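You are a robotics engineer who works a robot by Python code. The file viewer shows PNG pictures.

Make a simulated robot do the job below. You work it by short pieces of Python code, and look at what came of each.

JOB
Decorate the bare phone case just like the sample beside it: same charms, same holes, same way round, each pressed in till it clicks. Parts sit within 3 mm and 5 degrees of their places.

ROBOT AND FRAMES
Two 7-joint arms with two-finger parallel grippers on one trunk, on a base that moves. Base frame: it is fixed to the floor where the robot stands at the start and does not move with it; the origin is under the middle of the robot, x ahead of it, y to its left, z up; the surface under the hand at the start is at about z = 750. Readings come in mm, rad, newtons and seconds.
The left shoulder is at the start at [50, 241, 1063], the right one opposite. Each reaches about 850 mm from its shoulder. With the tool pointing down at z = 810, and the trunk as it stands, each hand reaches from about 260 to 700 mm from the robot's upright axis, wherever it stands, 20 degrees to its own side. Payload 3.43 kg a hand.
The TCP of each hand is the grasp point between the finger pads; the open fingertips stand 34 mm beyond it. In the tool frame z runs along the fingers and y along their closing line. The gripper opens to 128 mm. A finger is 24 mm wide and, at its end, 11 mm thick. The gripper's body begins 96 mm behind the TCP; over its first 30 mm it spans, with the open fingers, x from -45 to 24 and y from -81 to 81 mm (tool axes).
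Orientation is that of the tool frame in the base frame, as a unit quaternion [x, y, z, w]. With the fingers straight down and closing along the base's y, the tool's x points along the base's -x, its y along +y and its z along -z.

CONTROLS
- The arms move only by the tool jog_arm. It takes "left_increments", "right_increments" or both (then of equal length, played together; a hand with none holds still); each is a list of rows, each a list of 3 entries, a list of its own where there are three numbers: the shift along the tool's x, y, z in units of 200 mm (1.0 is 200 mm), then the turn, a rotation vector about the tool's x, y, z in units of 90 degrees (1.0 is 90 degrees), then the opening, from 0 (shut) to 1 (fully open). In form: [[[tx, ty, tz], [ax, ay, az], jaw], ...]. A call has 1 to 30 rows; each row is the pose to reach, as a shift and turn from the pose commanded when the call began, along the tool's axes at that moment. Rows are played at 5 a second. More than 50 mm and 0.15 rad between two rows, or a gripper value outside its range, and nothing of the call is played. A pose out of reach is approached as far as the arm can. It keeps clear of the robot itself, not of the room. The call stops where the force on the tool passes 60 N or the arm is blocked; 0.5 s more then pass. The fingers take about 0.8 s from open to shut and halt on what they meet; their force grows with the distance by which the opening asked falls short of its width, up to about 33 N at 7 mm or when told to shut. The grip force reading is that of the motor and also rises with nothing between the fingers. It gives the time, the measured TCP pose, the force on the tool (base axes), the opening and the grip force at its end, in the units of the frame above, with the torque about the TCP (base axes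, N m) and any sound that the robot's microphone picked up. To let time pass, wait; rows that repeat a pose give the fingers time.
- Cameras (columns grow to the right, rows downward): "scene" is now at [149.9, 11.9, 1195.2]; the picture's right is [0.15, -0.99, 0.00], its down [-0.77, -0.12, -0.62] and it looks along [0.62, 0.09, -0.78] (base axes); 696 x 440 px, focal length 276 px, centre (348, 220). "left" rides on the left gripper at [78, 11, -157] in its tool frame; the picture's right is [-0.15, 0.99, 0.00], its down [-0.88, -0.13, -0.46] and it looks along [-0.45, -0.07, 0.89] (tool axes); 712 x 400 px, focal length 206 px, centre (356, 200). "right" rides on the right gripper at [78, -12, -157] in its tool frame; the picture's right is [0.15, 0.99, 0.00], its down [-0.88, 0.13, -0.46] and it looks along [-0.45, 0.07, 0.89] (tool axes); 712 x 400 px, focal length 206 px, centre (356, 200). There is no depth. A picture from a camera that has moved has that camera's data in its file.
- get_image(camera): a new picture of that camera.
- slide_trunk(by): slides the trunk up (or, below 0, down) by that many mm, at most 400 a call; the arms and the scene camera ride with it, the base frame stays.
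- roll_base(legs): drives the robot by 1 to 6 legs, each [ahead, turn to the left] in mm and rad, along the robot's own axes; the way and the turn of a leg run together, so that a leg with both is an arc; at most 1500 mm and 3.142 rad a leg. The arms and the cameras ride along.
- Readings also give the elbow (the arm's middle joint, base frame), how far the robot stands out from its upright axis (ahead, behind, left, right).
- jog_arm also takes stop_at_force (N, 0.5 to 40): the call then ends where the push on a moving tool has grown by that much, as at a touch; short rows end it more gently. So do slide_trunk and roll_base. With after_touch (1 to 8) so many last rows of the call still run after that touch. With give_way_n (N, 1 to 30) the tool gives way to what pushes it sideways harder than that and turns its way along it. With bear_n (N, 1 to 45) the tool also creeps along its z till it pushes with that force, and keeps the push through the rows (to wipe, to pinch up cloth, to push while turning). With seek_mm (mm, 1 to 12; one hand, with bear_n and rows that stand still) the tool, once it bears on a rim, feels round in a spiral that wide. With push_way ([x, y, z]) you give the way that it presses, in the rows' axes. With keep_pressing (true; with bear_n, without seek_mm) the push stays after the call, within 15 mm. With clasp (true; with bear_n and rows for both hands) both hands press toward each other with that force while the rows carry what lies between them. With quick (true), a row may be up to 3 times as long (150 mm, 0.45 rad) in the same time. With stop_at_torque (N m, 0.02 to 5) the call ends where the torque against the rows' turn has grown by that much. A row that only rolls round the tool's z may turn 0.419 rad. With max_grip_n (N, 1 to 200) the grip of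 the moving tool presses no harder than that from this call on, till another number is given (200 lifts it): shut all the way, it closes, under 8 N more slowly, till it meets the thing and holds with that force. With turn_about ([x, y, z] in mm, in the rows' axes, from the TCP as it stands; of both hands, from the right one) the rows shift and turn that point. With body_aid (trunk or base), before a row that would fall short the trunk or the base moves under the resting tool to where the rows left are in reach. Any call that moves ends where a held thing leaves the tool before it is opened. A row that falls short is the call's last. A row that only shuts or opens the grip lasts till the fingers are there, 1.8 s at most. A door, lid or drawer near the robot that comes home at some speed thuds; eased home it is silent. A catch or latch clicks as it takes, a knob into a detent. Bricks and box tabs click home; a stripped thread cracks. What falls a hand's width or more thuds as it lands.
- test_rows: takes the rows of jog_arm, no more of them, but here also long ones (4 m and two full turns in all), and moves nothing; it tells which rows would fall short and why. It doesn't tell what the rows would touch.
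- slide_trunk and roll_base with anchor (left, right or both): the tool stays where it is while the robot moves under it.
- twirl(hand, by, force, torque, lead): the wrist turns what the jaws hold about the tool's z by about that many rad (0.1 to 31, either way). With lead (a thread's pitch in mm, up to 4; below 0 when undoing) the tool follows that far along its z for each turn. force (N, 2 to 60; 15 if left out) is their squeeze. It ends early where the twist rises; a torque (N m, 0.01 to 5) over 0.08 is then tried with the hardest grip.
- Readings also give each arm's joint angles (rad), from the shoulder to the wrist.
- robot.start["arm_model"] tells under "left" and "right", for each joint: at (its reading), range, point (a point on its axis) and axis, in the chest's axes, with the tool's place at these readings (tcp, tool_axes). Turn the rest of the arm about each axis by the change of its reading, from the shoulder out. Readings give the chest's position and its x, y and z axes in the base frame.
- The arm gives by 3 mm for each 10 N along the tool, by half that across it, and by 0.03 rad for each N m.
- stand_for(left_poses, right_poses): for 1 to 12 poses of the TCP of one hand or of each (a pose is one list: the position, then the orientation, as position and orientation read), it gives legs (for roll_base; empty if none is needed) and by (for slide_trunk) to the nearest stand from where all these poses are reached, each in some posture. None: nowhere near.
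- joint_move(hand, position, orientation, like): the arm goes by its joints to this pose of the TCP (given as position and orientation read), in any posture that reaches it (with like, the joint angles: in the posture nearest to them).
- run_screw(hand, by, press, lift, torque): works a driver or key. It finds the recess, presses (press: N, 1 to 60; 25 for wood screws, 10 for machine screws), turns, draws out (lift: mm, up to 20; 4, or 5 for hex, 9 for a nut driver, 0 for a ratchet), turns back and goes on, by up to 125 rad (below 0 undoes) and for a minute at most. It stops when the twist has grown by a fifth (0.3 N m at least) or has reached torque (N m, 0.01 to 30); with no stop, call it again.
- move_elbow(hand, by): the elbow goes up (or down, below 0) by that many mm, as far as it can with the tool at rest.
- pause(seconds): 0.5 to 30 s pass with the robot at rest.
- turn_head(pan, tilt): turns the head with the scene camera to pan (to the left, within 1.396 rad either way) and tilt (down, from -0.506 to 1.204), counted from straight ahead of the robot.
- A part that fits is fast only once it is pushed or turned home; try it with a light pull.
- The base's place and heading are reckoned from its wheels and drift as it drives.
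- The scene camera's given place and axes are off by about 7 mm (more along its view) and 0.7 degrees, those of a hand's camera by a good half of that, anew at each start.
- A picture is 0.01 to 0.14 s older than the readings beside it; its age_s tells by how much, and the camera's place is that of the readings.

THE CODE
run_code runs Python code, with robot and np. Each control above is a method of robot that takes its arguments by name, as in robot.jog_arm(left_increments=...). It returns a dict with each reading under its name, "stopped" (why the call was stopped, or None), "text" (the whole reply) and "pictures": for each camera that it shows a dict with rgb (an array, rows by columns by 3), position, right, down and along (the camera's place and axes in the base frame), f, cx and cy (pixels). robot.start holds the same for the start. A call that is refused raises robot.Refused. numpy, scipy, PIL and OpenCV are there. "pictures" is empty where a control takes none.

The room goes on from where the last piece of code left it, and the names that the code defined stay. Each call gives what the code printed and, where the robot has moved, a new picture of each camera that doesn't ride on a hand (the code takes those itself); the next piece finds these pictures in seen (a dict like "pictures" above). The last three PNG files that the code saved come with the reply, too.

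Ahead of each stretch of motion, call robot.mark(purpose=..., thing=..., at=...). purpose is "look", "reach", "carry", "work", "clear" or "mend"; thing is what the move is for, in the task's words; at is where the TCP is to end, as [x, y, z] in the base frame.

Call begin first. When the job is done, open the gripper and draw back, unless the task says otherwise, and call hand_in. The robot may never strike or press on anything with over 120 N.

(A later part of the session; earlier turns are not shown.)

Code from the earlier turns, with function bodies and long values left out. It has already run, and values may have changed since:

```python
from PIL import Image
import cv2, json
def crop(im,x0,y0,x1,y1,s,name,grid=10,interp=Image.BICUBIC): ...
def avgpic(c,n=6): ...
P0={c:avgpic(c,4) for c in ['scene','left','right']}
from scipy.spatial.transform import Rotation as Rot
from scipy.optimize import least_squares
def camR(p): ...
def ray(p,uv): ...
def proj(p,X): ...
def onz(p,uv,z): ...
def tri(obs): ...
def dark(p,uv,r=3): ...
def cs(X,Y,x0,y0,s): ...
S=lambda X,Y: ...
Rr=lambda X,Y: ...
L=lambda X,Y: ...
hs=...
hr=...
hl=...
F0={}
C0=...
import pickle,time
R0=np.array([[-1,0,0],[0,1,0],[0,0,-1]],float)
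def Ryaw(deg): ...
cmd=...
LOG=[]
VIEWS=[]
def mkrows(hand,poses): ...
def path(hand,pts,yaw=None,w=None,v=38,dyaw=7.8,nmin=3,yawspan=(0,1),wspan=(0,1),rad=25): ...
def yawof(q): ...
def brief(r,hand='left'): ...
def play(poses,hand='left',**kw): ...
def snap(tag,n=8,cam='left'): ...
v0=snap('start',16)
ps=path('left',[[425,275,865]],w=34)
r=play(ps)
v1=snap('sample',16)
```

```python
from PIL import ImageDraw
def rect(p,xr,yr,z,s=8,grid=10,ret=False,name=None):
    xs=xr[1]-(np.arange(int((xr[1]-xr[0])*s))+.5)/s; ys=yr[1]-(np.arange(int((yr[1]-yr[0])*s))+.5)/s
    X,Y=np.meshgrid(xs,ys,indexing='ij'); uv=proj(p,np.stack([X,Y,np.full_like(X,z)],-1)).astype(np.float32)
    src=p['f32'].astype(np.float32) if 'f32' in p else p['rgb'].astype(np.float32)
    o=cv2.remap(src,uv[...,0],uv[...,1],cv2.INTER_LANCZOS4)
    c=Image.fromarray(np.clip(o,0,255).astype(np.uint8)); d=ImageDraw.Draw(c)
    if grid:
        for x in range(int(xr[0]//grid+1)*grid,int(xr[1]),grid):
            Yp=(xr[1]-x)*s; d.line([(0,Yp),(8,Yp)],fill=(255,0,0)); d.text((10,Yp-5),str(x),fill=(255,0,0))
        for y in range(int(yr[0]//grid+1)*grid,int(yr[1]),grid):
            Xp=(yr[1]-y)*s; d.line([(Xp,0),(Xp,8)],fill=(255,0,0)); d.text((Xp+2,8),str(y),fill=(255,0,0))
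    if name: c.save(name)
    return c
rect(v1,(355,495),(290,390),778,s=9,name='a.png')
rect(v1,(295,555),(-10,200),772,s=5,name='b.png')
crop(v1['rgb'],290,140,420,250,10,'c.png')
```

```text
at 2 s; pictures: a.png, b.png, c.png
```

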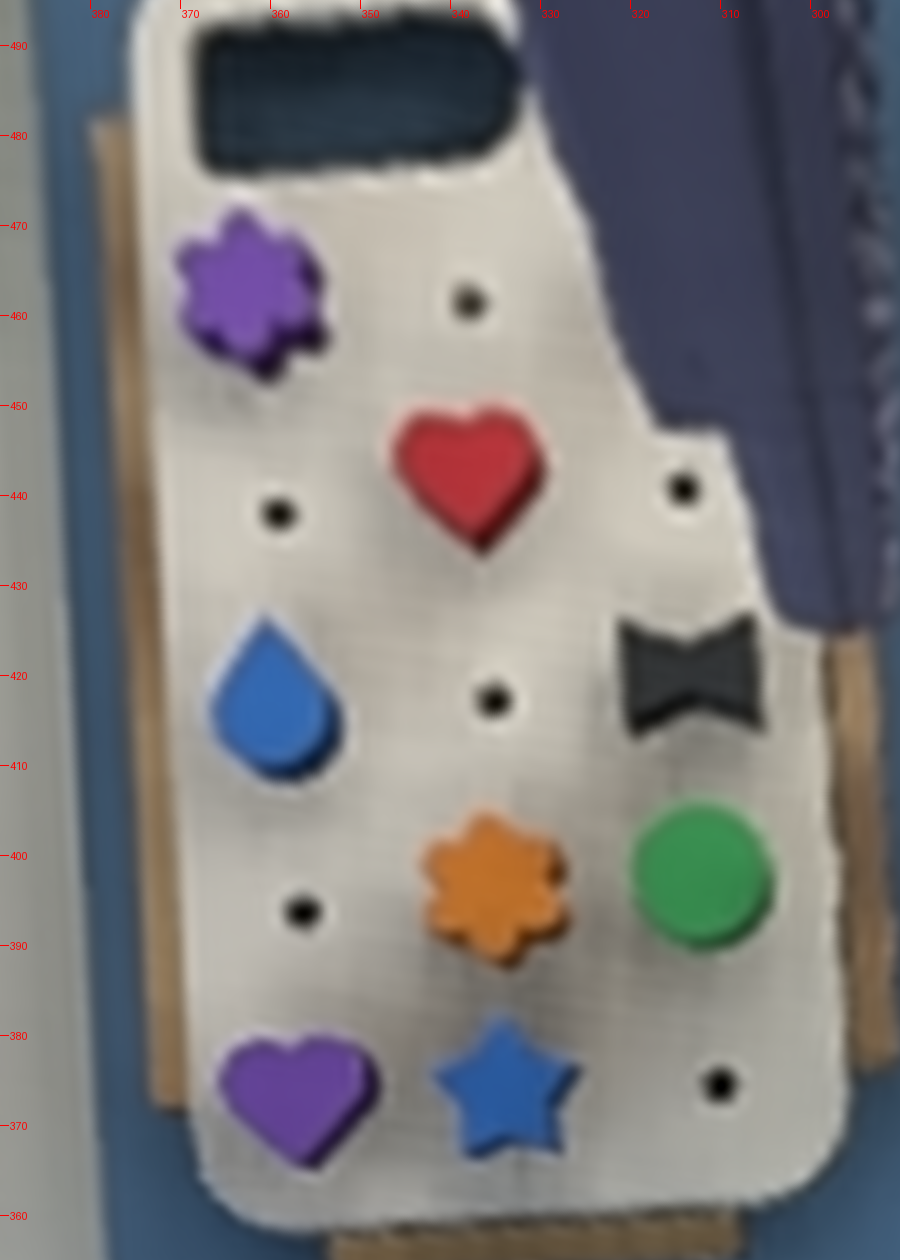

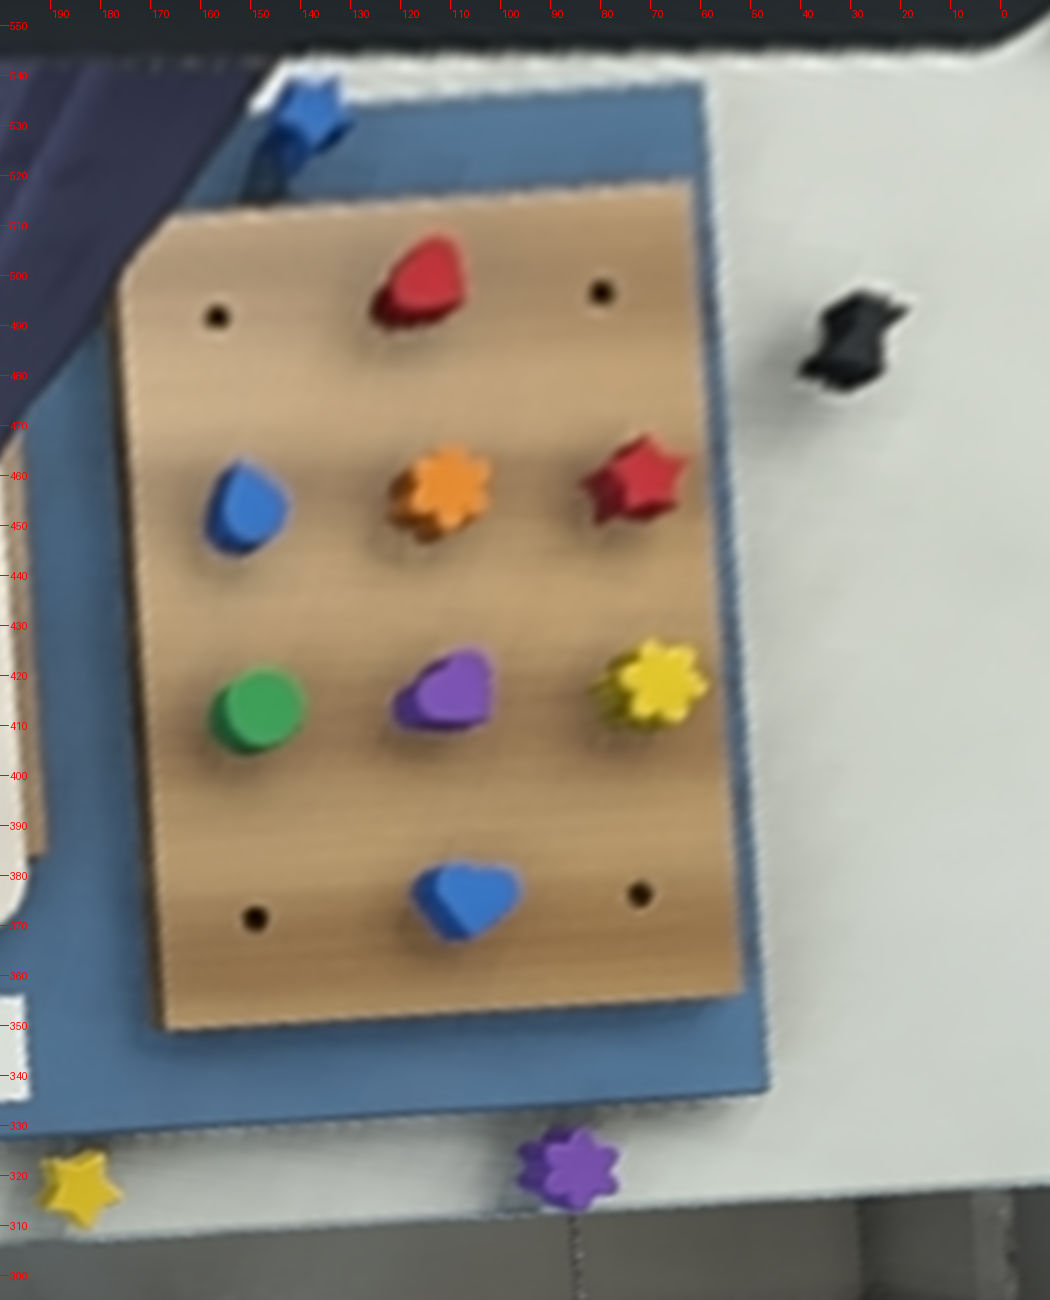

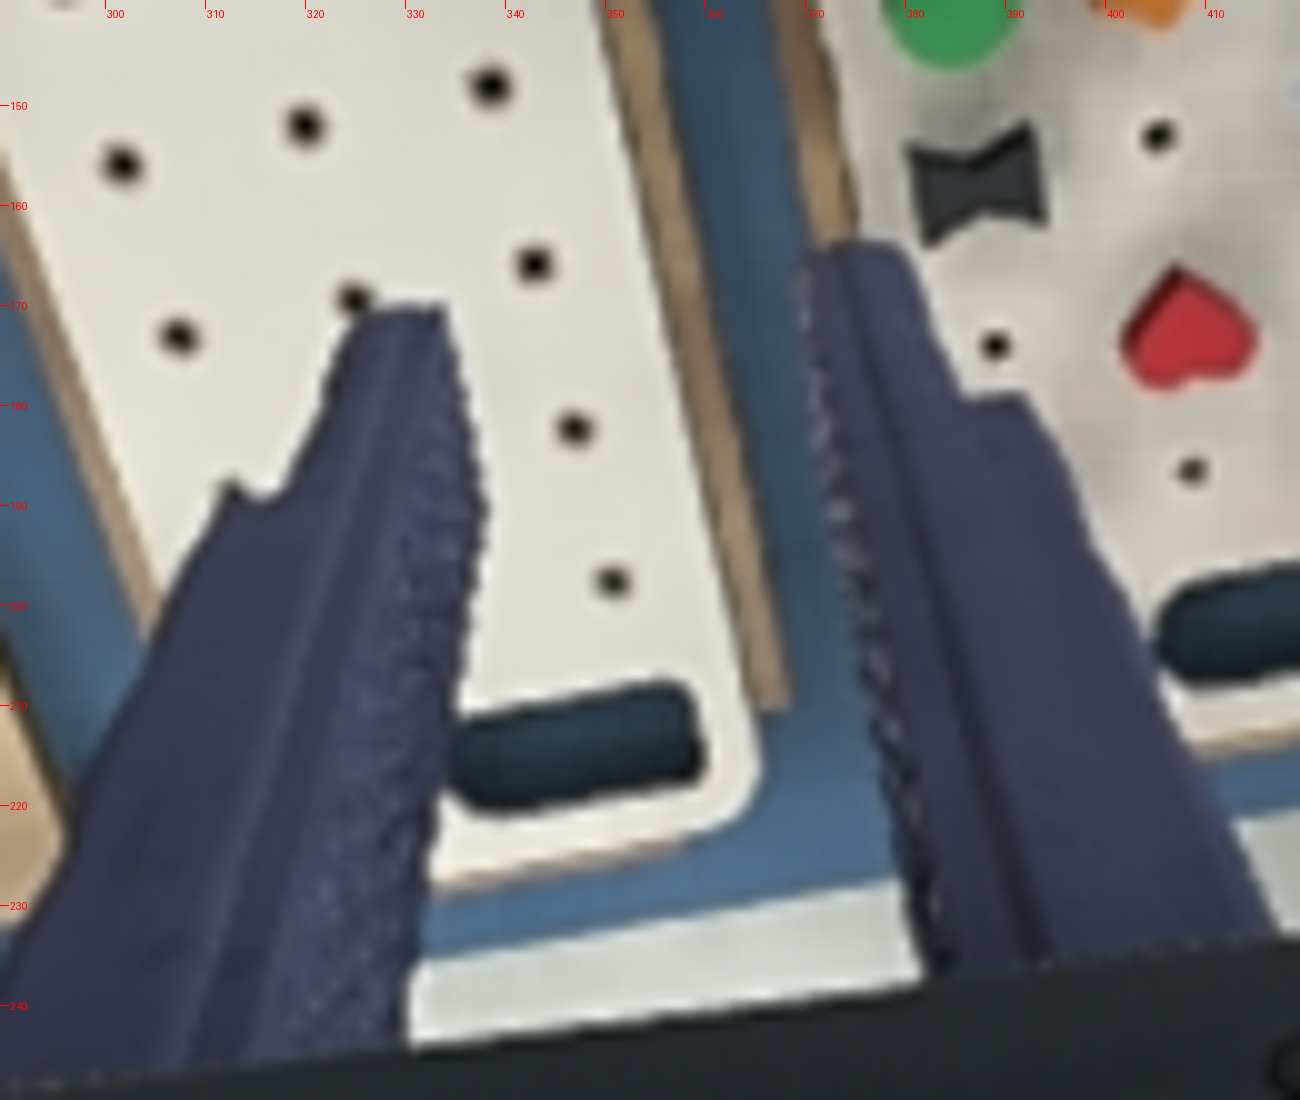

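```python
crop(v0['rgb'],265,165,315,215,14,'a.png',grid=5)
crop(v0['rgb'],400,148,450,198,14,'b.png',grid=5)
crop(v1['rgb'],315,155,390,205,14,'c.png',grid=5)
for v in VIEWS: print(v['position'],[np.array2string(v[k],precision=4) for k in ['right','down','along']])
```

```text
[ 310.3  379.8 1242.5] ['[0.1449 0.9894 0.    ]', '[ 0.8807 -0.1289  0.4558]', '[ 0.451  -0.0659 -0.8901]']
[ 347.   285.3 1021.7] ['[ 0.1442  0.9895 -0.0002]', '[ 0.8819 -0.1284  0.4537]', '[ 0.4489 -0.0657 -0.8912]']
at 2 s; pictures: a.png, b.png, c.png
```

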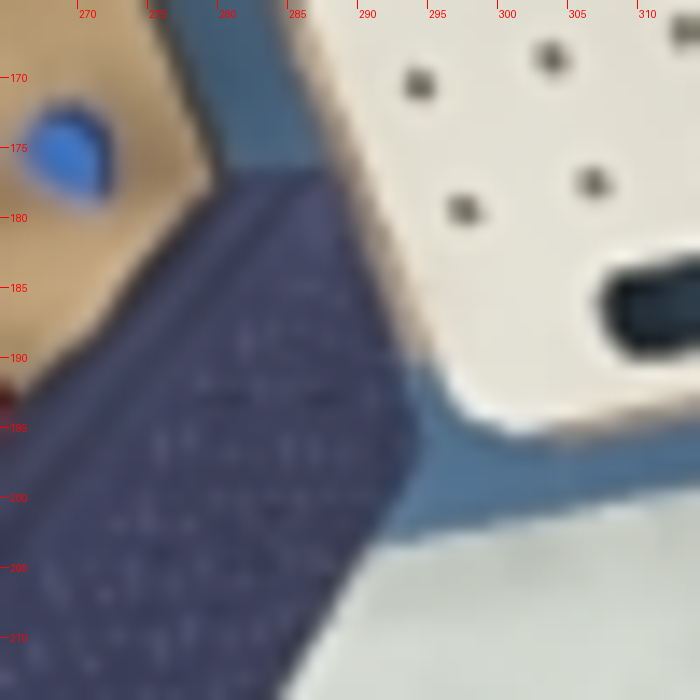

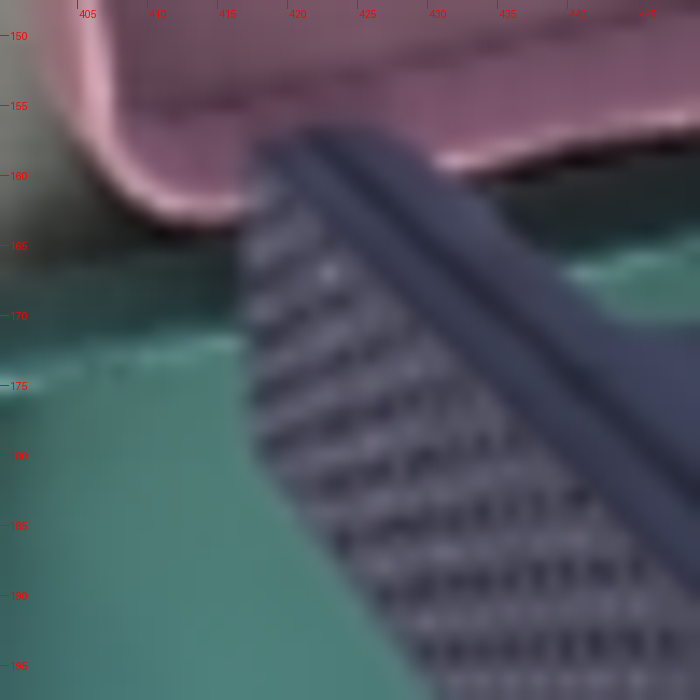

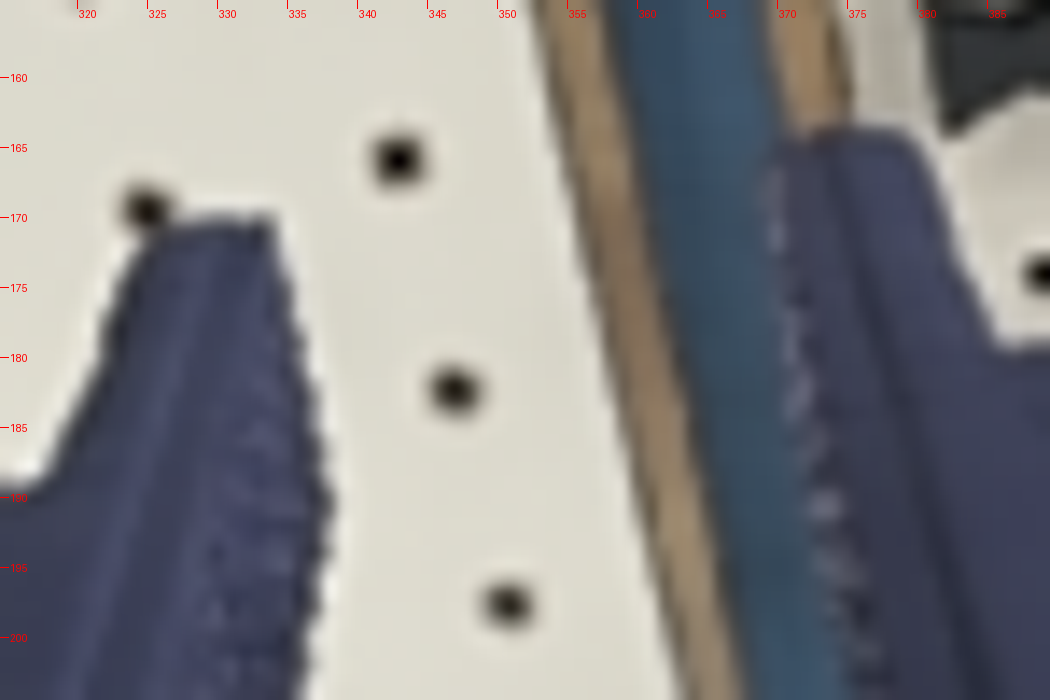

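```python
def orth(R):
    u,s,vt=np.linalg.svd(R); return u@vt
Rm=orth(np.array([[-0.1467,0.9891,0],[-0.8803,-0.1305,-0.456],[-0.4511,-0.0669,0.8899]]).T)
tm=np.array([78,11.57,-156.3])
def toolpose(v):
    R=camR(v)@Rm.T; return np.array(v['position'])-R@tm,R
# parameter dict
PAR=dict(Lr=np.zeros(3),Lt=np.zeros(3),Sr=np.zeros(3),St=np.zeros(3),Rr=np.zeros(3),Rt=np.zeros(3),
  T=np.array([428.,235,772,3.3]),S=np.array([422.,338,0.]),pit=np.array([24.,24.]),B=np.array([438.,110,766,0.]),bp=np.array([42.,40.]),fin=np.array([0.,0.,11.5,0.]))
def feat(k,P):
    i,j=int(k[1]),int(k[2])
    if k[0]=='T': c=P['T'][:3]; a=P['T'][3]; l=np.array([(2-i)*P['pit'][0],(1-j)*P['pit'][1]])
    elif k[0]=='S': c=np.r_[P['S'][:2],P['T'][2]]; a=P['T'][3]+P['S'][2]; l=np.array([(2-i)*P['pit'][0],(1-j)*P['pit'][1]])
    else: c=P['B'][:3]; a=P['T'][3]+P['B'][3]; l=np.array([(1.5-i)*P['bp'][0],(1-j)*P['bp'][1]])
    a=np.radians(a); return c+np.array([np.cos(a)*l[0]-np.sin(a)*l[1],np.sin(a)*l[0]+np.cos(a)*l[1],0])
def truecam(v,P=None,dv=None):
    P=P or PAR
    R=camR(v); p=np.array(v['position'],float)
    if v['cam']=='left':
        Rt=R@Rm.T; p=p+Rt@P['Lt']; R=Rt@Rot.from_rotvec(np.radians(P['Lr'])).as_matrix()@Rm
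    else:
        c=v['cam'][0].upper(); p=p+R@P[c+'t']; R=R@Rot.from_rotvec(np.radians(P[c+'r'])).as_matrix()
    dv=v.get('dv') if dv is None else dv
    if dv is not None: p=p+dv[:3]
    return p,R
def cal(v):
    p,R=truecam(v); q=dict(v); q.update(position=p,right=R[:,0],down=R[:,1],along=R[:,2]); return q
def toolcam(v,P=None):
    P=P or PAR
    R=Rot.from_rotvec(np.radians(P['Lr'])).as_matrix()@Rm; q=dict(v); q.update(position=tm+P['Lt'],right=R[:,0],down=R[:,1],along=R[:,2]); return q
def pj(p,R,v,X):
    q=(X-p)@R; return np.stack([q[:,0]/q[:,2]*v['f']+v['cx']-.5,q[:,1]/q[:,2]*v['f']+v['cy']-.5],-1)
FING=[(128,-1,1,(287.8,176.3)),(128,-1,-1,(294.7,197)),(128,1,1,(417.1,157.6)),(128,1,-1,(417.3,179.7)),(34,-1,1,(333.9,169.6)),(34,-1,-1,(338.4,190.7)),(34,1,1,(369.0,164.6))]
for c in ['scene','right']:
    P0[c]['cam']=c; P0[c]['obs']={k:v[c] for k,v in F0.items() if c in v}; P0[c]['tag']=c
v0['obs']={k:dark(v0,v['left'],3) for k,v in F0.items() if 'left' in v}
o={'T42':(592,275),'T41':(630,267),'T40':(668,259),'T32':(604,313),'T31':(641,305),'T30':(678,297),'T22':(616,347),'T20':(687,333),'T10':(695,366),'T00':(703,396),
 'S42':(763,238),'S30':(848,261),'S21':(811,307),'S12':(779,349),'S10':(852,335),'S01':(818,374),'B32':(370,300),'B30':(488,273),'B02':(464,461),'B00':(563,442)}
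v1['obs']={k:dark(v1,np.array(u)/2-.5,4 if k[0]!='B' else 3) for k,u in o.items()}
EXTRA=[]
def BA(verbose=True):
    vs=[P0['scene'],P0['right']]+[v for v in VIEWS if v.get('obs')]
    keys=list(PAR); sizes=[len(PAR[k]) for k in keys]; n0=sum(sizes)
    x0=np.r_[np.concatenate([PAR[k] for k in keys]),np.concatenate([v.get('dv',np.zeros(3)) for v in vs])]
    def un(x): return dict(zip(keys,np.split(x[:n0],np.cumsum(sizes)[:-1])))
    allk=sorted({k for v in vs for k in v['obs']})
    def res(x,parts=False):
        P=un(x); out=[]; FX={k:feat(k,P) for k in allk}
        for i,v in enumerate(vs):
            p,R=truecam(v,P,x[n0+3*i:n0+3*i+3]); ks=list(v['obs'])
            out.append(((pj(p,R,v,np.array([FX[k] for k in ks]))-np.array([v['obs'][k] for k in ks]))/0.12).ravel())
        tc=toolcam(v0,P); f=P['fin']
        X=np.array([[f[0]+sx*f[2],f[1]+sy*(w/2+f[3]),34] for w,sy,sx,uv in FING])
        out.append(((proj(tc,X)-np.array([u[3] for u in FING]))/0.35).ravel())
        if parts: return out
        out+= [P['Lr']/.4,P['Lt']/3,P['Sr']/.7,P['St']/6,P['Rr']/.4,P['Rt']/3,np.array([f[0]/1.,f[1]/.4,(f[2]-12)/1,f[3]/.5]),x[n0:]/0.15,np.array([P['S'][2]/1.,P['B'][3]/1.])]
        out+=[np.atleast_1d(e(P)) for e in EXTRA]
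        return np.concatenate(out)
    s=least_squares(res,x0,loss='soft_l1',f_scale=2,x_scale='jac'); PAR.update(un(s.x))
    for i,v in enumerate(vs): v['dv']=s.x[n0+3*i:n0+3*i+3]
    if verbose:
        sd=un(np.sqrt(np.diag(np.linalg.pinv(s.jac.T@s.jac))))
        for k in keys: print(k,PAR[k],'+-',sd[k])
        ps=res(s.x,True)
        print([(v['tag'],len(v['obs']),round(float(np.sqrt((r**2).mean())*.12),2),np.round(v['dv'],2).tolist()) for v,r in zip(vs,ps)][-8:]); print('fing',ps[-1]*.35)
BA()
for v in VIEWS: print(toolpose(v)[0],v['tcp'],v['cmd'])
```

```text
Lr [-0.45 -0.02  0.15] +- [0.05 0.07 0.12]
Lt [-3.    0.56 -5.47] +- [1.02 0.46 1.02]
Sr [ 0.32  0.03 -0.52] +- [0.13 0.13 0.11]
St [-5.57  0.66  1.73] +- [1.31 1.49 1.43]
Rr [-0.1   0.19 -0.51] +- [0.14 0.12 0.12]
Rt [-0.52 -3.55  8.77] +- [1.08 1.57 1.59]
T [430.81 235.71 769.11   3.36] +- [1.04 0.47 1.15 0.14]
S [424.66 340.51   0.06] +- [1.06 0.46 0.09]
pit [23.5  24.03] +- [0.05 0.05]
B [440.32 109.04 765.03   0.04] +- [1.07 0.57 1.17 0.07]
bp [42.01 40.03] +- [0.09 0.1 ]
fin [ 0.26 -0.02 11.68  0.45] +- [0.94 0.39 0.16 0.25]
[('scene', 25, 0.07, [-0.0, 0.0, -0.0]), ('right', 25, 0.08, [-0.0, -0.0, -0.01]), ('start', 24, 0.06, [-0.05, 0.02, -0.0]), ('sample', 20, 0.05, [0.05, -0.03, 0.02])]
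fing [ 0.27  0.16 -0.08 -0.   -0.06 -0.21  0.07 -0.04  0.04  0.08 -0.06  0.12 -0.15 -0.08]
[ 388.28  368.39 1086.18] [ 387.7  368.8 1086.4] {'p': array([ 387.3,  368.7, 1086.3]), 'yaw': 0.0, 'w': 128.0}
[424.61 273.95 865.19] [425.4 273.2 866. ] {'p': array([425., 275., 865.]), 'yaw': 0.0, 'w': 34.0}
at 2 s; pictures: none, as the robot has not moved
```

```python
from scipy.ndimage import gaussian_filter, map_coordinates, binary_dilation
G=np.linspace(-16,16,161); GX,GY=np.meshgrid(G,G,indexing='ij')
def sdpoly(V,X=GX,Y=GY):
    V=np.asarray(V,float); d=np.full(X.shape,1e9); s=np.ones(X.shape)
    for a,b in zip(V,np.roll(V,1,0)):
        e=b-a; wx,wy=X-a[0],Y-a[1]; t=np.clip((wx*e[0]+wy*e[1])/(e@e+1e-12),0,1)
        d=np.minimum(d,(wx-e[0]*t)**2+(wy-e[1]*t)**2)
        c1=Y>=a[1];c2=Y<b[1];c3=e[0]*wy>e[1]*wx
        s=np.where((c1&c2&c3)|(~c1&~c2&~c3),-s,s)
    return s*np.sqrt(d)
def cone(c,r,tip,n=20):
    c=np.array(c,float);tip=np.array(tip,float);d=tip-c;a0=np.arctan2(d[1],d[0]);b=np.arccos(min(r/np.linalg.norm(d),.999))
    a=np.linspace(a0+b,a0+2*np.pi-b,n); return np.vstack([tip,c+r*np.c_[np.cos(a),np.sin(a)]])
from functools import lru_cache
@lru_cache(maxsize=200)
def sdf(kind,s):   # local x = "up"
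    if kind=='round': return np.hypot(GX,GY)-s[0]
    if kind=='star':
        a=np.arange(10)*np.pi/5; r=np.array([s[0],s[1]]*5); return sdpoly(np.c_[r*np.cos(a),r*np.sin(a)])
    if kind=='flower':
        d=np.hypot(GX,GY)-s[0]
        for k in range(6): d=np.minimum(d,np.hypot(GX-s[0]*np.cos(k*np.pi/3),GY-s[0]*np.sin(k*np.pi/3))-s[1])
        return d
    if kind=='drop': return sdpoly(cone([s[0],0],s[1],[s[2],0],28))
    if kind=='heart':
        a=sdpoly(cone([s[0],s[1]],s[2],[-s[3],0])); return np.minimum(a,a[:,::-1])
    if kind=='bow': return sdpoly([[s[0],s[1]],[s[2],0],[s[0],-s[1]],[-s[0],-s[1]],[-s[2],0],[-s[0],s[1]]])
SH={'round':[7.5],'star':[8.8,4.8],'flower':[5.3,2.8],'drop':[-1.5,6.,9.],'heart':[2.5,3.8,4.3,7.5],'bow':[6.3,7.5,3.3]}
KIND={'pflow':'flower','ystar':'star','rheart':'heart','drop':'drop','bow':'bow','oflow':'flower','green':'round','pheart':'heart','bstar':'star'}
HOLE={'pflow':'00','ystar':'02','rheart':'11','drop':'20','bow':'22','oflow':'31','green':'32','pheart':'40','bstar':'41'}
SIG={'left':0.62,'scene':0.55,'right':0.45}
class Patch:
    def __init__(s,c,ctr,h=5,rad=11.5,ss=3,mask=None,up=1):
        s.c=c; s.ss=ss; a=np.linspace(0,2*np.pi,24)
        ring=np.c_[rad*np.cos(a),rad*np.sin(a),0*a]
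        uv=proj(c,np.vstack([ctr+ring,ctr+ring-[0,0,h*up]]))
        s.x0,s.y0=np.floor(uv.min(0)).astype(int)-2; s.x1,s.y1=np.ceil(uv.max(0)).astype(int)+3
        s.img=c['f32'][s.y0:s.y1,s.x0:s.x1]
        m=np.zeros(s.img.shape[:2],np.uint8); cv2.fillConvexPoly(m,cv2.convexHull(np.round(uv-[s.x0,s.y0]).astype(np.int32)),1); s.m=m>0
        if mask is not None: s.m&=~mask[s.y0:s.y1,s.x0:s.x1]
        U,V=np.meshgrid(s.x0+(np.arange((s.x1-s.x0)*ss)+.5)/ss,s.y0+(np.arange((s.y1-s.y0)*ss)+.5)/ss)
        s.D=np.stack([(U-c['cx'])/c['f'],(V-c['cy'])/c['f'],np.ones_like(U)],-1)@camR(c).T
        s.o=np.array(c['position'],float); s.eps=np.linalg.norm(ctr-s.o)/c['f']/ss
        yy,xx=np.mgrid[0:s.img.shape[0],0:s.img.shape[1]]; s.xx=xx/xx.max()*2-1; s.yy=yy/yy.max()*2-1
    def dn(s,a,sig):
        a=gaussian_filter(a,sig*s.ss,mode='nearest'); k=s.ss//2; return a[k::s.ss,k::s.ss]
    def model(s,S,pos,R,h,sig,ret=False):
        o=(s.o-pos)@R; D=s.D@R
        def at(z):
            t=(z-o[2])/D[...,2]; return [(o[0]+t*D[...,0]+16)*5,(o[1]+t*D[...,1]+16)*5]
        zs=np.linspace(0,-h,7); co=[at(z) for z in zs]
        ds=[map_coordinates(S,c,order=1,mode='nearest') for c in co]
        ins=[np.clip(.5-d/s.eps,0,1) for d in ds]; top=ins[0]; cum=top.copy()
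        gx,gy=np.gradient(S,0.2); nx=np.zeros_like(top); ny=nx.copy()
        for k in range(1,7):
            new=np.maximum(cum,ins[k]); w=new-cum; cum=new
            nx+=w*map_coordinates(gx,co[k],order=1,mode='nearest'); ny+=w*map_coordinates(gy,co[k],order=1,mode='nearest')
        T=s.dn(top,sig); A=s.dn(cum,sig); bg=1-A
        B=np.stack([T,A-T,s.dn(nx,sig),s.dn(ny,sig),bg,bg*s.xx,bg*s.yy,bg*s.xx*s.yy,bg*s.xx**2,bg*s.yy**2],-1)
        Bm=B[s.m]; Y=s.img[s.m]; reg=np.diag([0,0,.05,.05,0,.01,.01,.1,.1,.1])+1e-6*np.eye(10)
        e=np.zeros(10); e[1]=1; e[0]=-.6; reg=reg+.05*np.outer(e,e)
        co=np.linalg.solve(Bm.T@Bm+reg,Bm.T@Y)
        if ret: return B@co
        return np.r_[(Bm@co-Y).ravel(),(np.linalg.cholesky(reg).T@co).ravel()]
def fitc(cams,kind,pos,ang,h=5.,free=('x','y','a'),masks=None,scan=None,show=None,rad=11.5,tilt=(0,0),shape=None):
    pos=np.array(pos,float); shape=list(shape or SH[kind])
    val=dict(x=pos[0],y=pos[1],z=pos[2],a=ang,h=h,tx=tilt[0],ty=tilt[1],sig=0.); val.update({f's{i}':s for i,s in enumerate(shape)})
    fr=[k for k in free if k!='shape']+([f's{i}' for i in range(len(shape))] if 'shape' in free else [])
    def mk(val): return [Patch(c,np.array([val['x'],val['y'],val['z']]),h,rad,mask=None if masks is None else masks[i]) for i,c in enumerate(cams)]
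    def f(x,val,fr,ret=False):
        v=dict(val); v.update({k:val[k]+(d-100)*(5 if k in('a','tx','ty') else 1) for k,d in zip(fr,x)})
        if ret=='v': return v
        S=sdf(kind,tuple(v[f's{i}'] for i in range(len(shape))))
        R=(Rot.from_rotvec(np.radians([v['tx'],v['ty'],0]))*Rot.from_euler('z',v['a'],degrees=True)).as_matrix()
        o=[p.model(S,np.array([v['x'],v['y'],v['z']]),R,v['h'],max(.2,SIG[p.c['cam']]+v['sig']),ret) for p in pts]
        return o if ret else np.concatenate(o)
    def run(val,fr,n=25):
        s=least_squares(f,np.full(len(fr),100.),args=(val,fr),diff_step=3e-4,loss='soft_l1',f_scale=8,max_nfev=n,x_scale=0.01,xtol=1e-6,ftol=1e-5); return s,f(s.x,val,fr,'v')
    pts=mk(val)
    if scan is not None:
        rs=[run(dict(val,a=a),['x','y','a'],8) for a in scan]; val=min(rs,key=lambda t:t[0].cost)[1]; pts=mk(val)
    s,v=run(val,fr); v['rms']=float(np.sqrt((s.fun**2).mean()))
    if show is not None:
        for p,m in zip(pts,f(s.x,val,fr,True)):
            a=np.vstack([p.img,np.where(p.m[...,None],m,0),np.where(p.m[...,None],128+2*(p.img-m),0)]); k=max(1,int(160/a.shape[1]))
            show.append(np.array(Image.fromarray(np.clip(a,0,255).astype(np.uint8)).resize((170,510),Image.BICUBIC)))
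    return {k:round(float(x),2) for k,x in v.items()}
def sheet(show,name,n=9):
    rows=[np.hstack(show[i:i+n]+[np.zeros_like(show[0])]*((n-len(show[i:i+n])) if len(show)>n else 0)) for i in range(0,len(show),n)]
    Image.fromarray(np.vstack(rows)).save(name)
t0=time.time(); show=[]
for n,hk in HOLE.items():
    if n=='ystar': continue
    c=feat('S'+hk,PAR)+[0,0,6.5]
    print(n,c,fitc([cal(v1)],KIND[n],c,3.4,free=('z','a','h','shape','sig') if KIND[n] in('heart','drop') else ('x','y','a','h','shape','sig'),show=show))
sheet(show,'a.png'); print(time.time()-t0)
```

```text
pflow [470.15 367.3  775.61] {'x': 471.01, 'y': 367.9, 'z': 775.61, 'a': 4.07, 'h': 7.38, 'tx': 0.0, 'ty': 0.0, 'sig': -0.13, 's0': 6.16, 's1': 2.37, 'rms': 6.9}
rheart [448.12 341.92 775.61] {'x': 448.12, 'y': 341.92, 'z': 777.2, 'a': 4.31, 'h': 6.38, 'tx': 0.0, 'ty': 0.0, 'sig': -0.1, 's0': 2.68, 's1': 3.45, 's2': 4.68, 's3': 7.4, 'rms': 5.3}
drop [423.23 364.49 775.61] {'x': 423.23, 'y': 364.49, 'z': 777.34, 'a': 2.67, 'h': 6.73, 'tx': 0.0, 'ty': 0.0, 'sig': -0.13, 's0': -1.92, 's1': 6.52, 's2': 8.89, 'rms': 6.21}
bow [426.1  316.53 775.61] {'x': 426.64, 'y': 316.85, 'z': 775.61, 'a': 2.67, 'h': 8.07, 'tx': 0.0, 'ty': 0.0, 'sig': -0.2, 's0': 5.91, 's1': 7.75, 's2': 2.6, 'rms': 6.65}
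oflow [401.2  339.11 775.61] {'x': 401.4, 'y': 339.47, 'z': 775.61, 'a': 3.84, 'h': 6.7, 'tx': 0.0, 'ty': 0.0, 'sig': 0.03, 's0': 5.61, 's1': 2.74, 'rms': 6.83}
green [402.64 315.12 775.61] {'x': 402.84, 'y': 315.51, 'z': 775.61, 'a': -22.68, 'h': 6.05, 'tx': 0.0, 'ty': 0.0, 'sig': -0.01, 's0': 7.76, 'rms': 4.97}
pheart [376.31 361.68 775.61] {'x': 376.31, 'y': 361.68, 'z': 777.96, 'a': 3.3, 'h': 7.28, 'tx': 0.0, 'ty': 0.0, 'sig': -0.23, 's0': 2.72, 's1': 3.51, 's2': 4.78, 's3': 7.23, 'rms': 5.44}
bstar [377.74 337.7  775.61] {'x': 377.94, 'y': 338.11, 'z': 775.61, 'a': 3.6, 'h': 5.34, 'tx': 0.0, 'ty': 0.0, 'sig': -0.03, 's0': 8.58, 's1': 5.33, 'rms': 5.26}
3.3103182315826416
at 2 s; pictures: a.png
```

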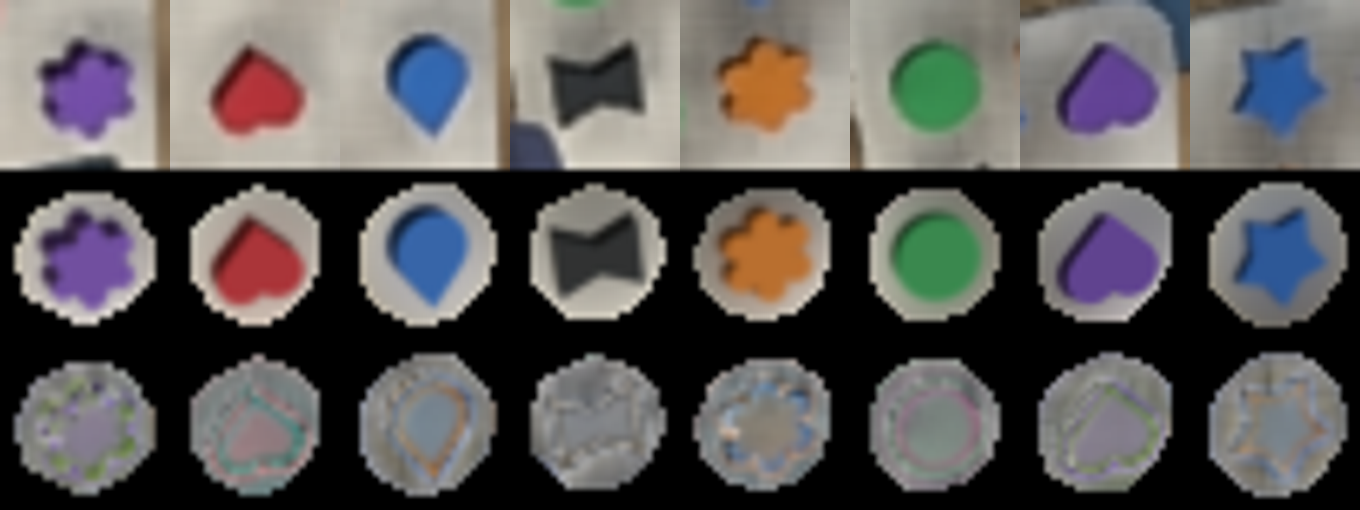

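```python
YC=np.array([[.299,.587,.114],[-.1687,-.3313,.5],[.5,-.4187,-.0813]]); YCi=np.linalg.inv(YC)
CS={'left':1.0,'scene':1.0,'right':.95}; SIG={'left':0.55,'scene':0.5,'right':0.4}
def model(s,S,pos,R,h,sig,ret=False):
    o=(s.o-pos)@R; D=s.D@R
    def at(z):
        t=(z-o[2])/D[...,2]; return [(o[0]+t*D[...,0]+16)*5,(o[1]+t*D[...,1]+16)*5]
    zs=np.linspace(0,-h,9); co=[at(z) for z in zs]
    ins=[np.clip(.5-map_coordinates(S,c,order=1,mode='nearest')/s.eps,0,1) for c in co]; top=ins[0]; cum=top.copy()
    gx,gy=np.gradient(S,0.2); nx=np.zeros_like(top); ny=nx.copy()
    for k in range(1,9):
        new=np.maximum(cum,ins[k]); w=new-cum; cum=new
        nx+=w*map_coordinates(gx,co[k],order=1,mode='nearest'); ny+=w*map_coordinates(gy,co[k],order=1,mode='nearest')
    ao=np.exp(-np.clip(map_coordinates(S,co[-1],order=1,mode='nearest'),0,None)/4)
    Yall=s.img@YC.T; out=[]; ims=[]
    for ch,sg,wt in [([0],sig,1.),([1,2],np.sqrt(sig**2+CS[s.c['cam']]**2-.3),1.6)]:
        T=s.dn(top,sg); A=s.dn(cum,sg); bg=1-A
        B=np.stack([T,A-T,s.dn(nx,sg),s.dn(ny,sg),bg,bg*s.xx,bg*s.yy,bg*s.xx*s.yy,bg*s.xx**2,bg*s.yy**2],-1)
        Bm=B[s.m]; Y=Yall[s.m][:,ch]; reg=np.diag([0,0,.05,.05,0,.01,.01,.3,.3,.3])+1e-6*np.eye(10)
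        e=np.zeros(10); e[1]=1; e[0]=-.6; reg=reg+.05*np.outer(e,e)
        c=np.linalg.solve(Bm.T@Bm+reg,Bm.T@Y); ims.append(B@c)
        out+=[wt*(Bm@c-Y).ravel(),wt*(np.linalg.cholesky(reg).T@c).ravel()]
    if ret: return np.concatenate(ims,-1)@YCi.T
    return np.concatenate(out)
Patch.model=model
SH={'round':[7.8],'star':[8.6,5.2],'flower':[5.8,2.6],'drop':[-1.9,6.5,8.9],'heart':[2.7,3.5,4.7,7.3],'bow':[5.9,7.7,2.6]}
show=[]
for n,hk in HOLE.items():
    c=feat('S'+hk,PAR)+[0,0,8]
    cams=[cal(v1),cal(v0)] if n!='ystar' else [cal(v0),cal(P0['scene'])]
    sh=[]; print(n,fitc(cams,KIND[n],c,3.4,h=7,free=('z','a','h','shape','sig'),show=sh)); show.append(sh[0])
SRC={}
for n,c in {'pflow':(320,74,760),'ystar':(317,179,760),'rheart':feat('B01',PAR)+[0,0,8],'drop':feat('B10',PAR)+[0,0,8],'bow':(499,11,760),'oflow':feat('B11',PAR)+[0,0,8],'green':feat('B20',PAR)+[0,0,8],'pheart':feat('B21',PAR)+[0,0,8],'bstar':None}.items():
    if n in('pflow','ystar','bow','bstar'):
        uv1={'pflow':(342,196),'ystar':(513,158),'bow':(393,458),'bstar':(556,488)}[n]
        c,rs=tri([(cal(v1),np.array(uv1)/2-.5),(cal(P0['scene']),C0[n][0])]); c=c+[0,0,3]
    cams=[cal(v1),cal(P0['scene'])]+([cal(P0['right'])] if n not in('bstar','rheart') else [])
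    per={'round':30,'star':72,'flower':60,'bow':180}.get(KIND[n],360)
    sh=[]; SRC[n]=fitc(cams,KIND[n],c,0,h=7,free=('x','y','z','a','h'),scan=np.arange(-per/2,per/2,per/3 if per<100 else 30),show=sh); print(n,np.array(c),SRC[n]); show.append(sh[0])
sheet(show,'a.png')
```

```text
pflow {'x': 470.15, 'y': 367.3, 'z': 777.29, 'a': 3.99, 'h': 7.14, 'tx': 0.0, 'ty': 0.0, 'sig': -0.07, 's0': 6.23, 's1': 2.24, 'rms': 3.32}
ystar {'x': 473.02, 'y': 319.34, 'z': 776.86, 'a': 4.61, 'h': 6.67, 'tx': 0.0, 'ty': 0.0, 'sig': -0.08, 's0': 9.29, 's1': 5.0, 'rms': 4.75}
rheart {'x': 448.12, 'y': 341.92, 'z': 777.18, 'a': 4.29, 'h': 6.5, 'tx': 0.0, 'ty': 0.0, 'sig': -0.05, 's0': 2.73, 's1': 3.49, 's2': 4.62, 's3': 7.35, 'rms': 2.79}
drop {'x': 423.23, 'y': 364.49, 'z': 777.33, 'a': 2.31, 'h': 6.64, 'tx': 0.0, 'ty': 0.0, 'sig': -0.07, 's0': -1.97, 's1': 6.5, 's2': 8.79, 'rms': 3.23}
bow {'x': 426.1, 'y': 316.53, 'z': 777.47, 'a': 2.55, 'h': 8.34, 'tx': 0.0, 'ty': 0.0, 'sig': -0.1, 's0': 5.78, 's1': 7.74, 's2': 2.55, 'rms': 4.56}
oflow {'x': 401.2, 'y': 339.11, 'z': 777.24, 'a': 3.94, 'h': 7.3, 'tx': 0.0, 'ty': 0.0, 'sig': 0.03, 's0': 6.34, 's1': 2.14, 'rms': 3.32}
green {'x': 402.64, 'y': 315.12, 'z': 777.77, 'a': 60.05, 'h': 8.24, 'tx': 0.0, 'ty': 0.0, 'sig': -0.03, 's0': 7.56, 'rms': 3.05}
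pheart {'x': 376.31, 'y': 361.68, 'z': 777.85, 'a': 3.25, 'h': 6.87, 'tx': 0.0, 'ty': 0.0, 'sig': -0.12, 's0': 2.67, 's1': 3.48, 's2': 4.83, 's3': 7.29, 'rms': 2.98}
bstar {'x': 377.74, 'y': 337.7, 'z': 778.1, 'a': 3.64, 'h': 6.92, 'tx': 0.0, 'ty': 0.0, 'sig': -0.05, 's0': 8.57, 's1': 5.18, 'rms': 3.04}
pflow [322.21  74.94 762.12] {'x': 322.09, 'y': 75.0, 'z': 761.53, 'a': -1.24, 'h': 7.7, 'tx': 0.0, 'ty': 0.0, 'sig': 0.0, 's0': 5.8, 's1': 2.6, 'rms': 7.77}
ystar [318.35 180.29 763.43] {'x': 318.01, 'y': 179.89, 'z': 761.41, 'a': -27.17, 'h': 7.21, 'tx': 0.0, 'ty': 0.0, 'sig': 0.0, 's0': 8.6, 's1': 5.2, 'rms': 8.18}
rheart [503.22 112.78 773.03] {'x': 503.35, 'y': 112.66, 'z': 773.03, 'a': 52.74, 'h': 7.58, 'tx': 0.0, 'ty': 0.0, 'sig': 0.0, 's0': 2.7, 's1': 3.5, 's2': 4.7, 's3': 7.3, 'rms': 3.46}
drop [458.91 150.25 773.03] {'x': 458.9, 'y': 150.22, 'z': 773.28, 'a': 19.4, 'h': 7.41, 'tx': 0.0, 'ty': 0.0, 'sig': 0.0, 's0': -1.9, 's1': 6.5, 's2': 8.9, 'rms': 3.66}
bow [498.48  13.75 761.87] {'x': 499.14, 'y': 13.37, 'z': 761.04, 'a': -110.63, 'h': 7.53, 'tx': 0.0, 'ty': 0.0, 'sig': 0.0, 's0': 5.9, 's1': 7.7, 's2': 2.6, 'rms': 7.08}
oflow [461.29 110.29 773.03] {'x': 461.45, 'y': 110.23, 'z': 773.11, 'a': -3.06, 'h': 7.46, 'tx': 0.0, 'ty': 0.0, 'sig': 0.0, 's0': 5.8, 's1': 2.6, 'rms': 4.66}
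green [416.97 147.75 773.03] {'x': 416.99, 'y': 147.67, 'z': 773.23, 'a': 17.92, 'h': 7.12, 'tx': 0.0, 'ty': 0.0, 'sig': 0.0, 's0': 7.8, 'rms': 2.88}
pheart [419.35 107.79 773.03] {'x': 419.33, 'y': 107.82, 'z': 773.57, 'a': 43.2, 'h': 8.01, 'tx': 0.0, 'ty': 0.0, 'sig': 0.0, 's0': 2.7, 's1': 3.5, 's2': 4.7, 's3': 7.3, 'rms': 3.46}
bstar [538.41 136.17 772.62] {'x': 539.51, 'y': 135.86, 'z': 770.97, 'a': -34.67, 'h': 8.46, 'tx': 0.0, 'ty': 0.0, 'sig': 0.0, 's0': 8.6, 's1': 5.2, 'rms': 15.07}
at 2 s; pictures: a.png
```

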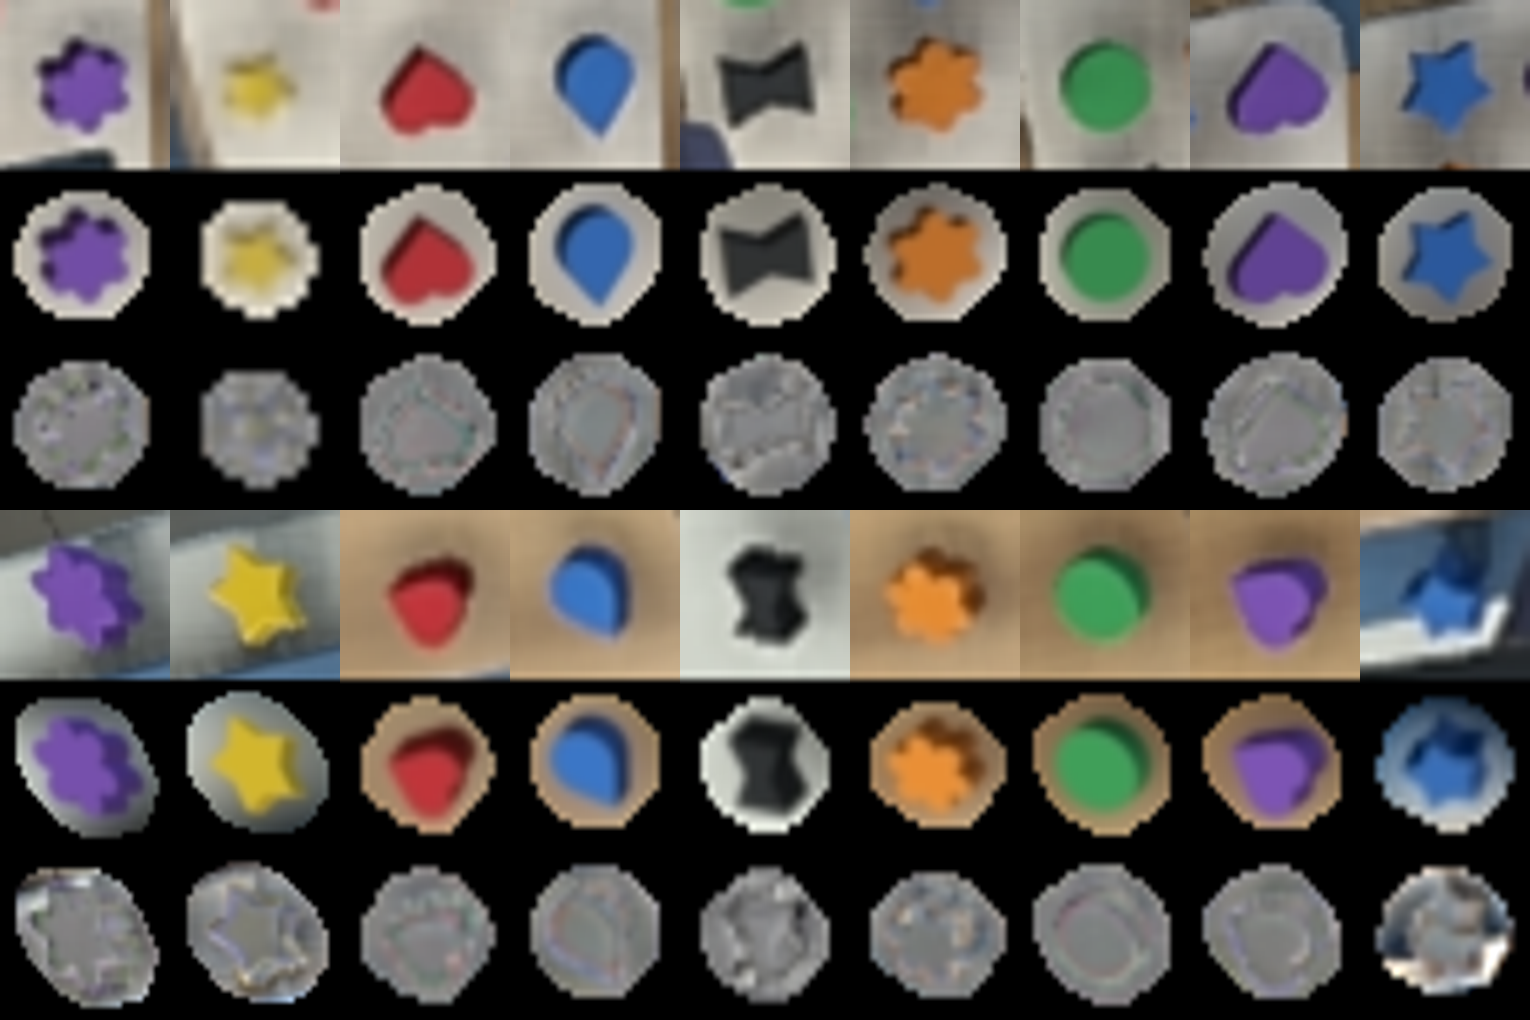

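```python
SH={'round':[7.65],'star':[8.8,5.1],'flower':[6.28,2.2],'drop':[-1.95,6.5,8.8],'heart':[2.7,3.5,4.7,7.3],'bow':[5.8,7.75,2.55]}; SIG['left']=.5
def fmask(v,dil=1):
    tc=toolcam(v); w=v['w']/2+PAR['fin'][3]; m=np.zeros((400,712),np.uint8); x0=PAR['fin'][0]
    for sy in (-1,1):
        for pts in ([[x0+sx*11.8,sy*(w+d),z] for sx in(-1,1) for d in(0,11) for z in(34,-96)],[[x0+sx*12,sy*(w+d),z] for sx in(-1,1) for d,z in((3,12),(18,12),(3,-96),(28,-96))]):
            cv2.fillConvexPoly(m,cv2.convexHull(np.round(proj(tc,np.array(pts))*16).astype(np.int32)),1,shift=4)
    cv2.fillPoly(m,[np.array([[190,258],[510,220],[565,235],[565,270],[645,350],[645,400],[80,400],[155,295]])],1)
    return binary_dilation(m>0,iterations=dil) if dil else m>0
placed={}; taken=set()
BH={'rheart':'B01','drop':'B10','oflow':'B11','green':'B20','pheart':'B21'}
def detect(v,held=False):
    c=cal(v); m=fmask(v,2).astype(np.uint8)
    a=np.linspace(0,6.28,16); ring=np.c_[9*np.cos(a),9*np.sin(a),0*a]
    occ=['S'+h for h in HOLE.values()]+['T'+HOLE[n] for n in placed]+[b for n,b in BH.items() if n not in taken]+['B12','B22','B31']
    cs_=[feat(k,PAR) for k in occ]
    if held:
        p,R=toolpose(v); cs_.append(p+R@[0,0,36.5])
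    for X in cs_: cv2.fillConvexPoly(m,cv2.convexHull(np.round(proj(c,np.vstack([X+ring,X+ring+[0,0,8]]))).astype(np.int32)),1)
    dist=cv2.distanceTransform(1-m,cv2.DIST_L2,3); obs={}; g=v['f32'].mean(2)
    for k in [f'{a}{i}{j}' for a in 'TS' for i in range(5) for j in range(3)]+[f'B{i}{j}' for i in range(4) for j in range(3)]:
        if k in occ: continue
        X=feat(k,PAR); uv=proj(c,X)
        if not(10<uv[0]<700 and 10<uv[1]<390): continue
        sc=np.linalg.norm(proj(c,X+ring/9)-uv,axis=1).max(); r=int(np.ceil(sc*2+1.8))
        if r>7 or dist[int(round(uv[1])),int(round(uv[0]))]<r+.5: continue
        try: u=dark(v,uv,r)
        except Exception: continue
        w=g[int(u[1])-r:int(u[1])+r+2,int(u[0])-r:int(u[0])+r+2]
        if np.linalg.norm(u-uv)<3.5 and w.min()<.65*np.median(w): obs[k]=u
    v['obs']=obs; return obs
def tp(v):
    p,R=toolpose(v); return p+v.get('dv',0),R
def tipinfo(v):
    p,R=tp(v); e=Rot.from_matrix(R@R0.T).as_euler('zyx',degrees=True)
    print('tool',p,'tip',p+R@[PAR['fin'][0],PAR['fin'][1],34],'ypr',e,'cmd',v['cmd']['p'],v['cmd']['yaw'],'read',v['tcp']); return p,R,e
def zoom(v,name='a.png'):
    crop(v['rgb'],290,125,420,235,8,name)
robot.mark(purpose='reach',thing='purple heart charm',at=[419.3,107.8,801.5])
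ps=path('left',[[420,125,835],[419.3,107.8,817]],yaw=-46.8,w=25)
print(len(ps),robot.test_rows(left_increments=mkrows('left',ps))['text'])
r=play(ps)
v=snap('pheart hover',12); detect(v); BA(); tipinfo(v)
show=[];f=fitc([cal(v)],'heart',feat('B21',PAR)+[0,0,8.2],43,h=7.3,masks=[fmask(v,2)],show=show); print(f,feat('B21',PAR))
zoom(v); sheet(show,'b.png'); Image.fromarray(v['rgb']).save('c.png')
```

```text
7 left hand would fall short: row 6, 7 (row 6: joint 1, 2 at its end (1 is at the shoulder); short by 23.0 mm and 0.105 rad; another posture of the arm reaches the last pose; with body_aid the robot looks for a place from which the rows are in reach)
t 3.9 pos [419.2 135.3 836.7] ypr [-36.22   0.22   0.07] F [0.2, 0.5, -0.2] T [-0.03, 0.0, -0.01] w 27.9 gf 0.0 stopped None
   >> left hand out of reach, approached as far as the arm can: row 6 (row 6: joint 1, 2 at its end (1 is at the shoulder); short by 23.0 mm and 0.105 rad) | left joints allow a turn about the tool's z of: [3.491, -2.443]
   cmd {'p': array([419.3, 107.8, 817. ]), 'yaw': -46.8, 'w': 25.0}
view 2 pheart hover [364.  189.1 992.9] [ 0.32 -0.32 -0.89]
Lr [-0.37 -0.09  0.05] +- [0.04 0.07 0.1 ]
Lt [-0.54  0.02 -5.66] +- [0.59 0.45 1.01]
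Sr [ 0.35  0.08 -0.6 ] +- [0.13 0.12 0.09]
St [-5.28  1.76 -0.41] +- [1.06 1.38 1.09]
Rr [-0.07  0.14 -0.62] +- [0.14 0.11 0.1 ]
Rt [-0.84 -4.    6.59] +- [0.97 1.44 1.38]
T [429.02 234.8  769.83   3.41] +- [0.59 0.49 1.13 0.1 ]
S [422.7  339.51   0.1 ] +- [0.64 0.5  0.07]
pit [23.53 24.02] +- [0.04 0.05]
B [438.74 108.1  765.78   0.06] +- [0.61 0.56 1.14 0.06]
bp [42.06 40.08] +- [0.09 0.09]
fin [ 2.32 -0.68 11.71  0.52] +- [0.63 0.46 0.16 0.25]
[('scene', 25, 0.07, [-0.0, 0.0, -0.0]), ('right', 25, 0.08, [-0.0, -0.0, -0.01]), ('start', 24, 0.07, [-0.14, 0.06, -0.01]), ('sample', 20, 0.07, [0.33, -0.17, 0.28]), ('pheart hover', 19, 0.06, [-0.1, 0.1, -0.22])]
fing [ 0.36  0.03 -0.01 -0.11  0.02 -0.06  0.1   0.13  0.08  0.05 -0.06  0.12 -0.02 -0.05]
tool [419.63 134.06 836.15] tip [417.28 134.94 802.16] ypr [-36.19   0.14   0.1 ] cmd [419.3 107.8 817. ] -46.8 read [419.2 135.3 836.7]
{'x': 417.92, 'y': 106.81, 'z': 773.98, 'a': 42.61, 'h': 7.3, 'tx': 0.0, 'ty': 0.0, 'sig': 0.0, 's0': 2.7, 's1': 3.5, 's2': 4.7, 's3': 7.3, 'rms': 1.5} [417.75 106.82 765.78]
at 4 s; pictures: scene, a.png, b.png, c.png
```

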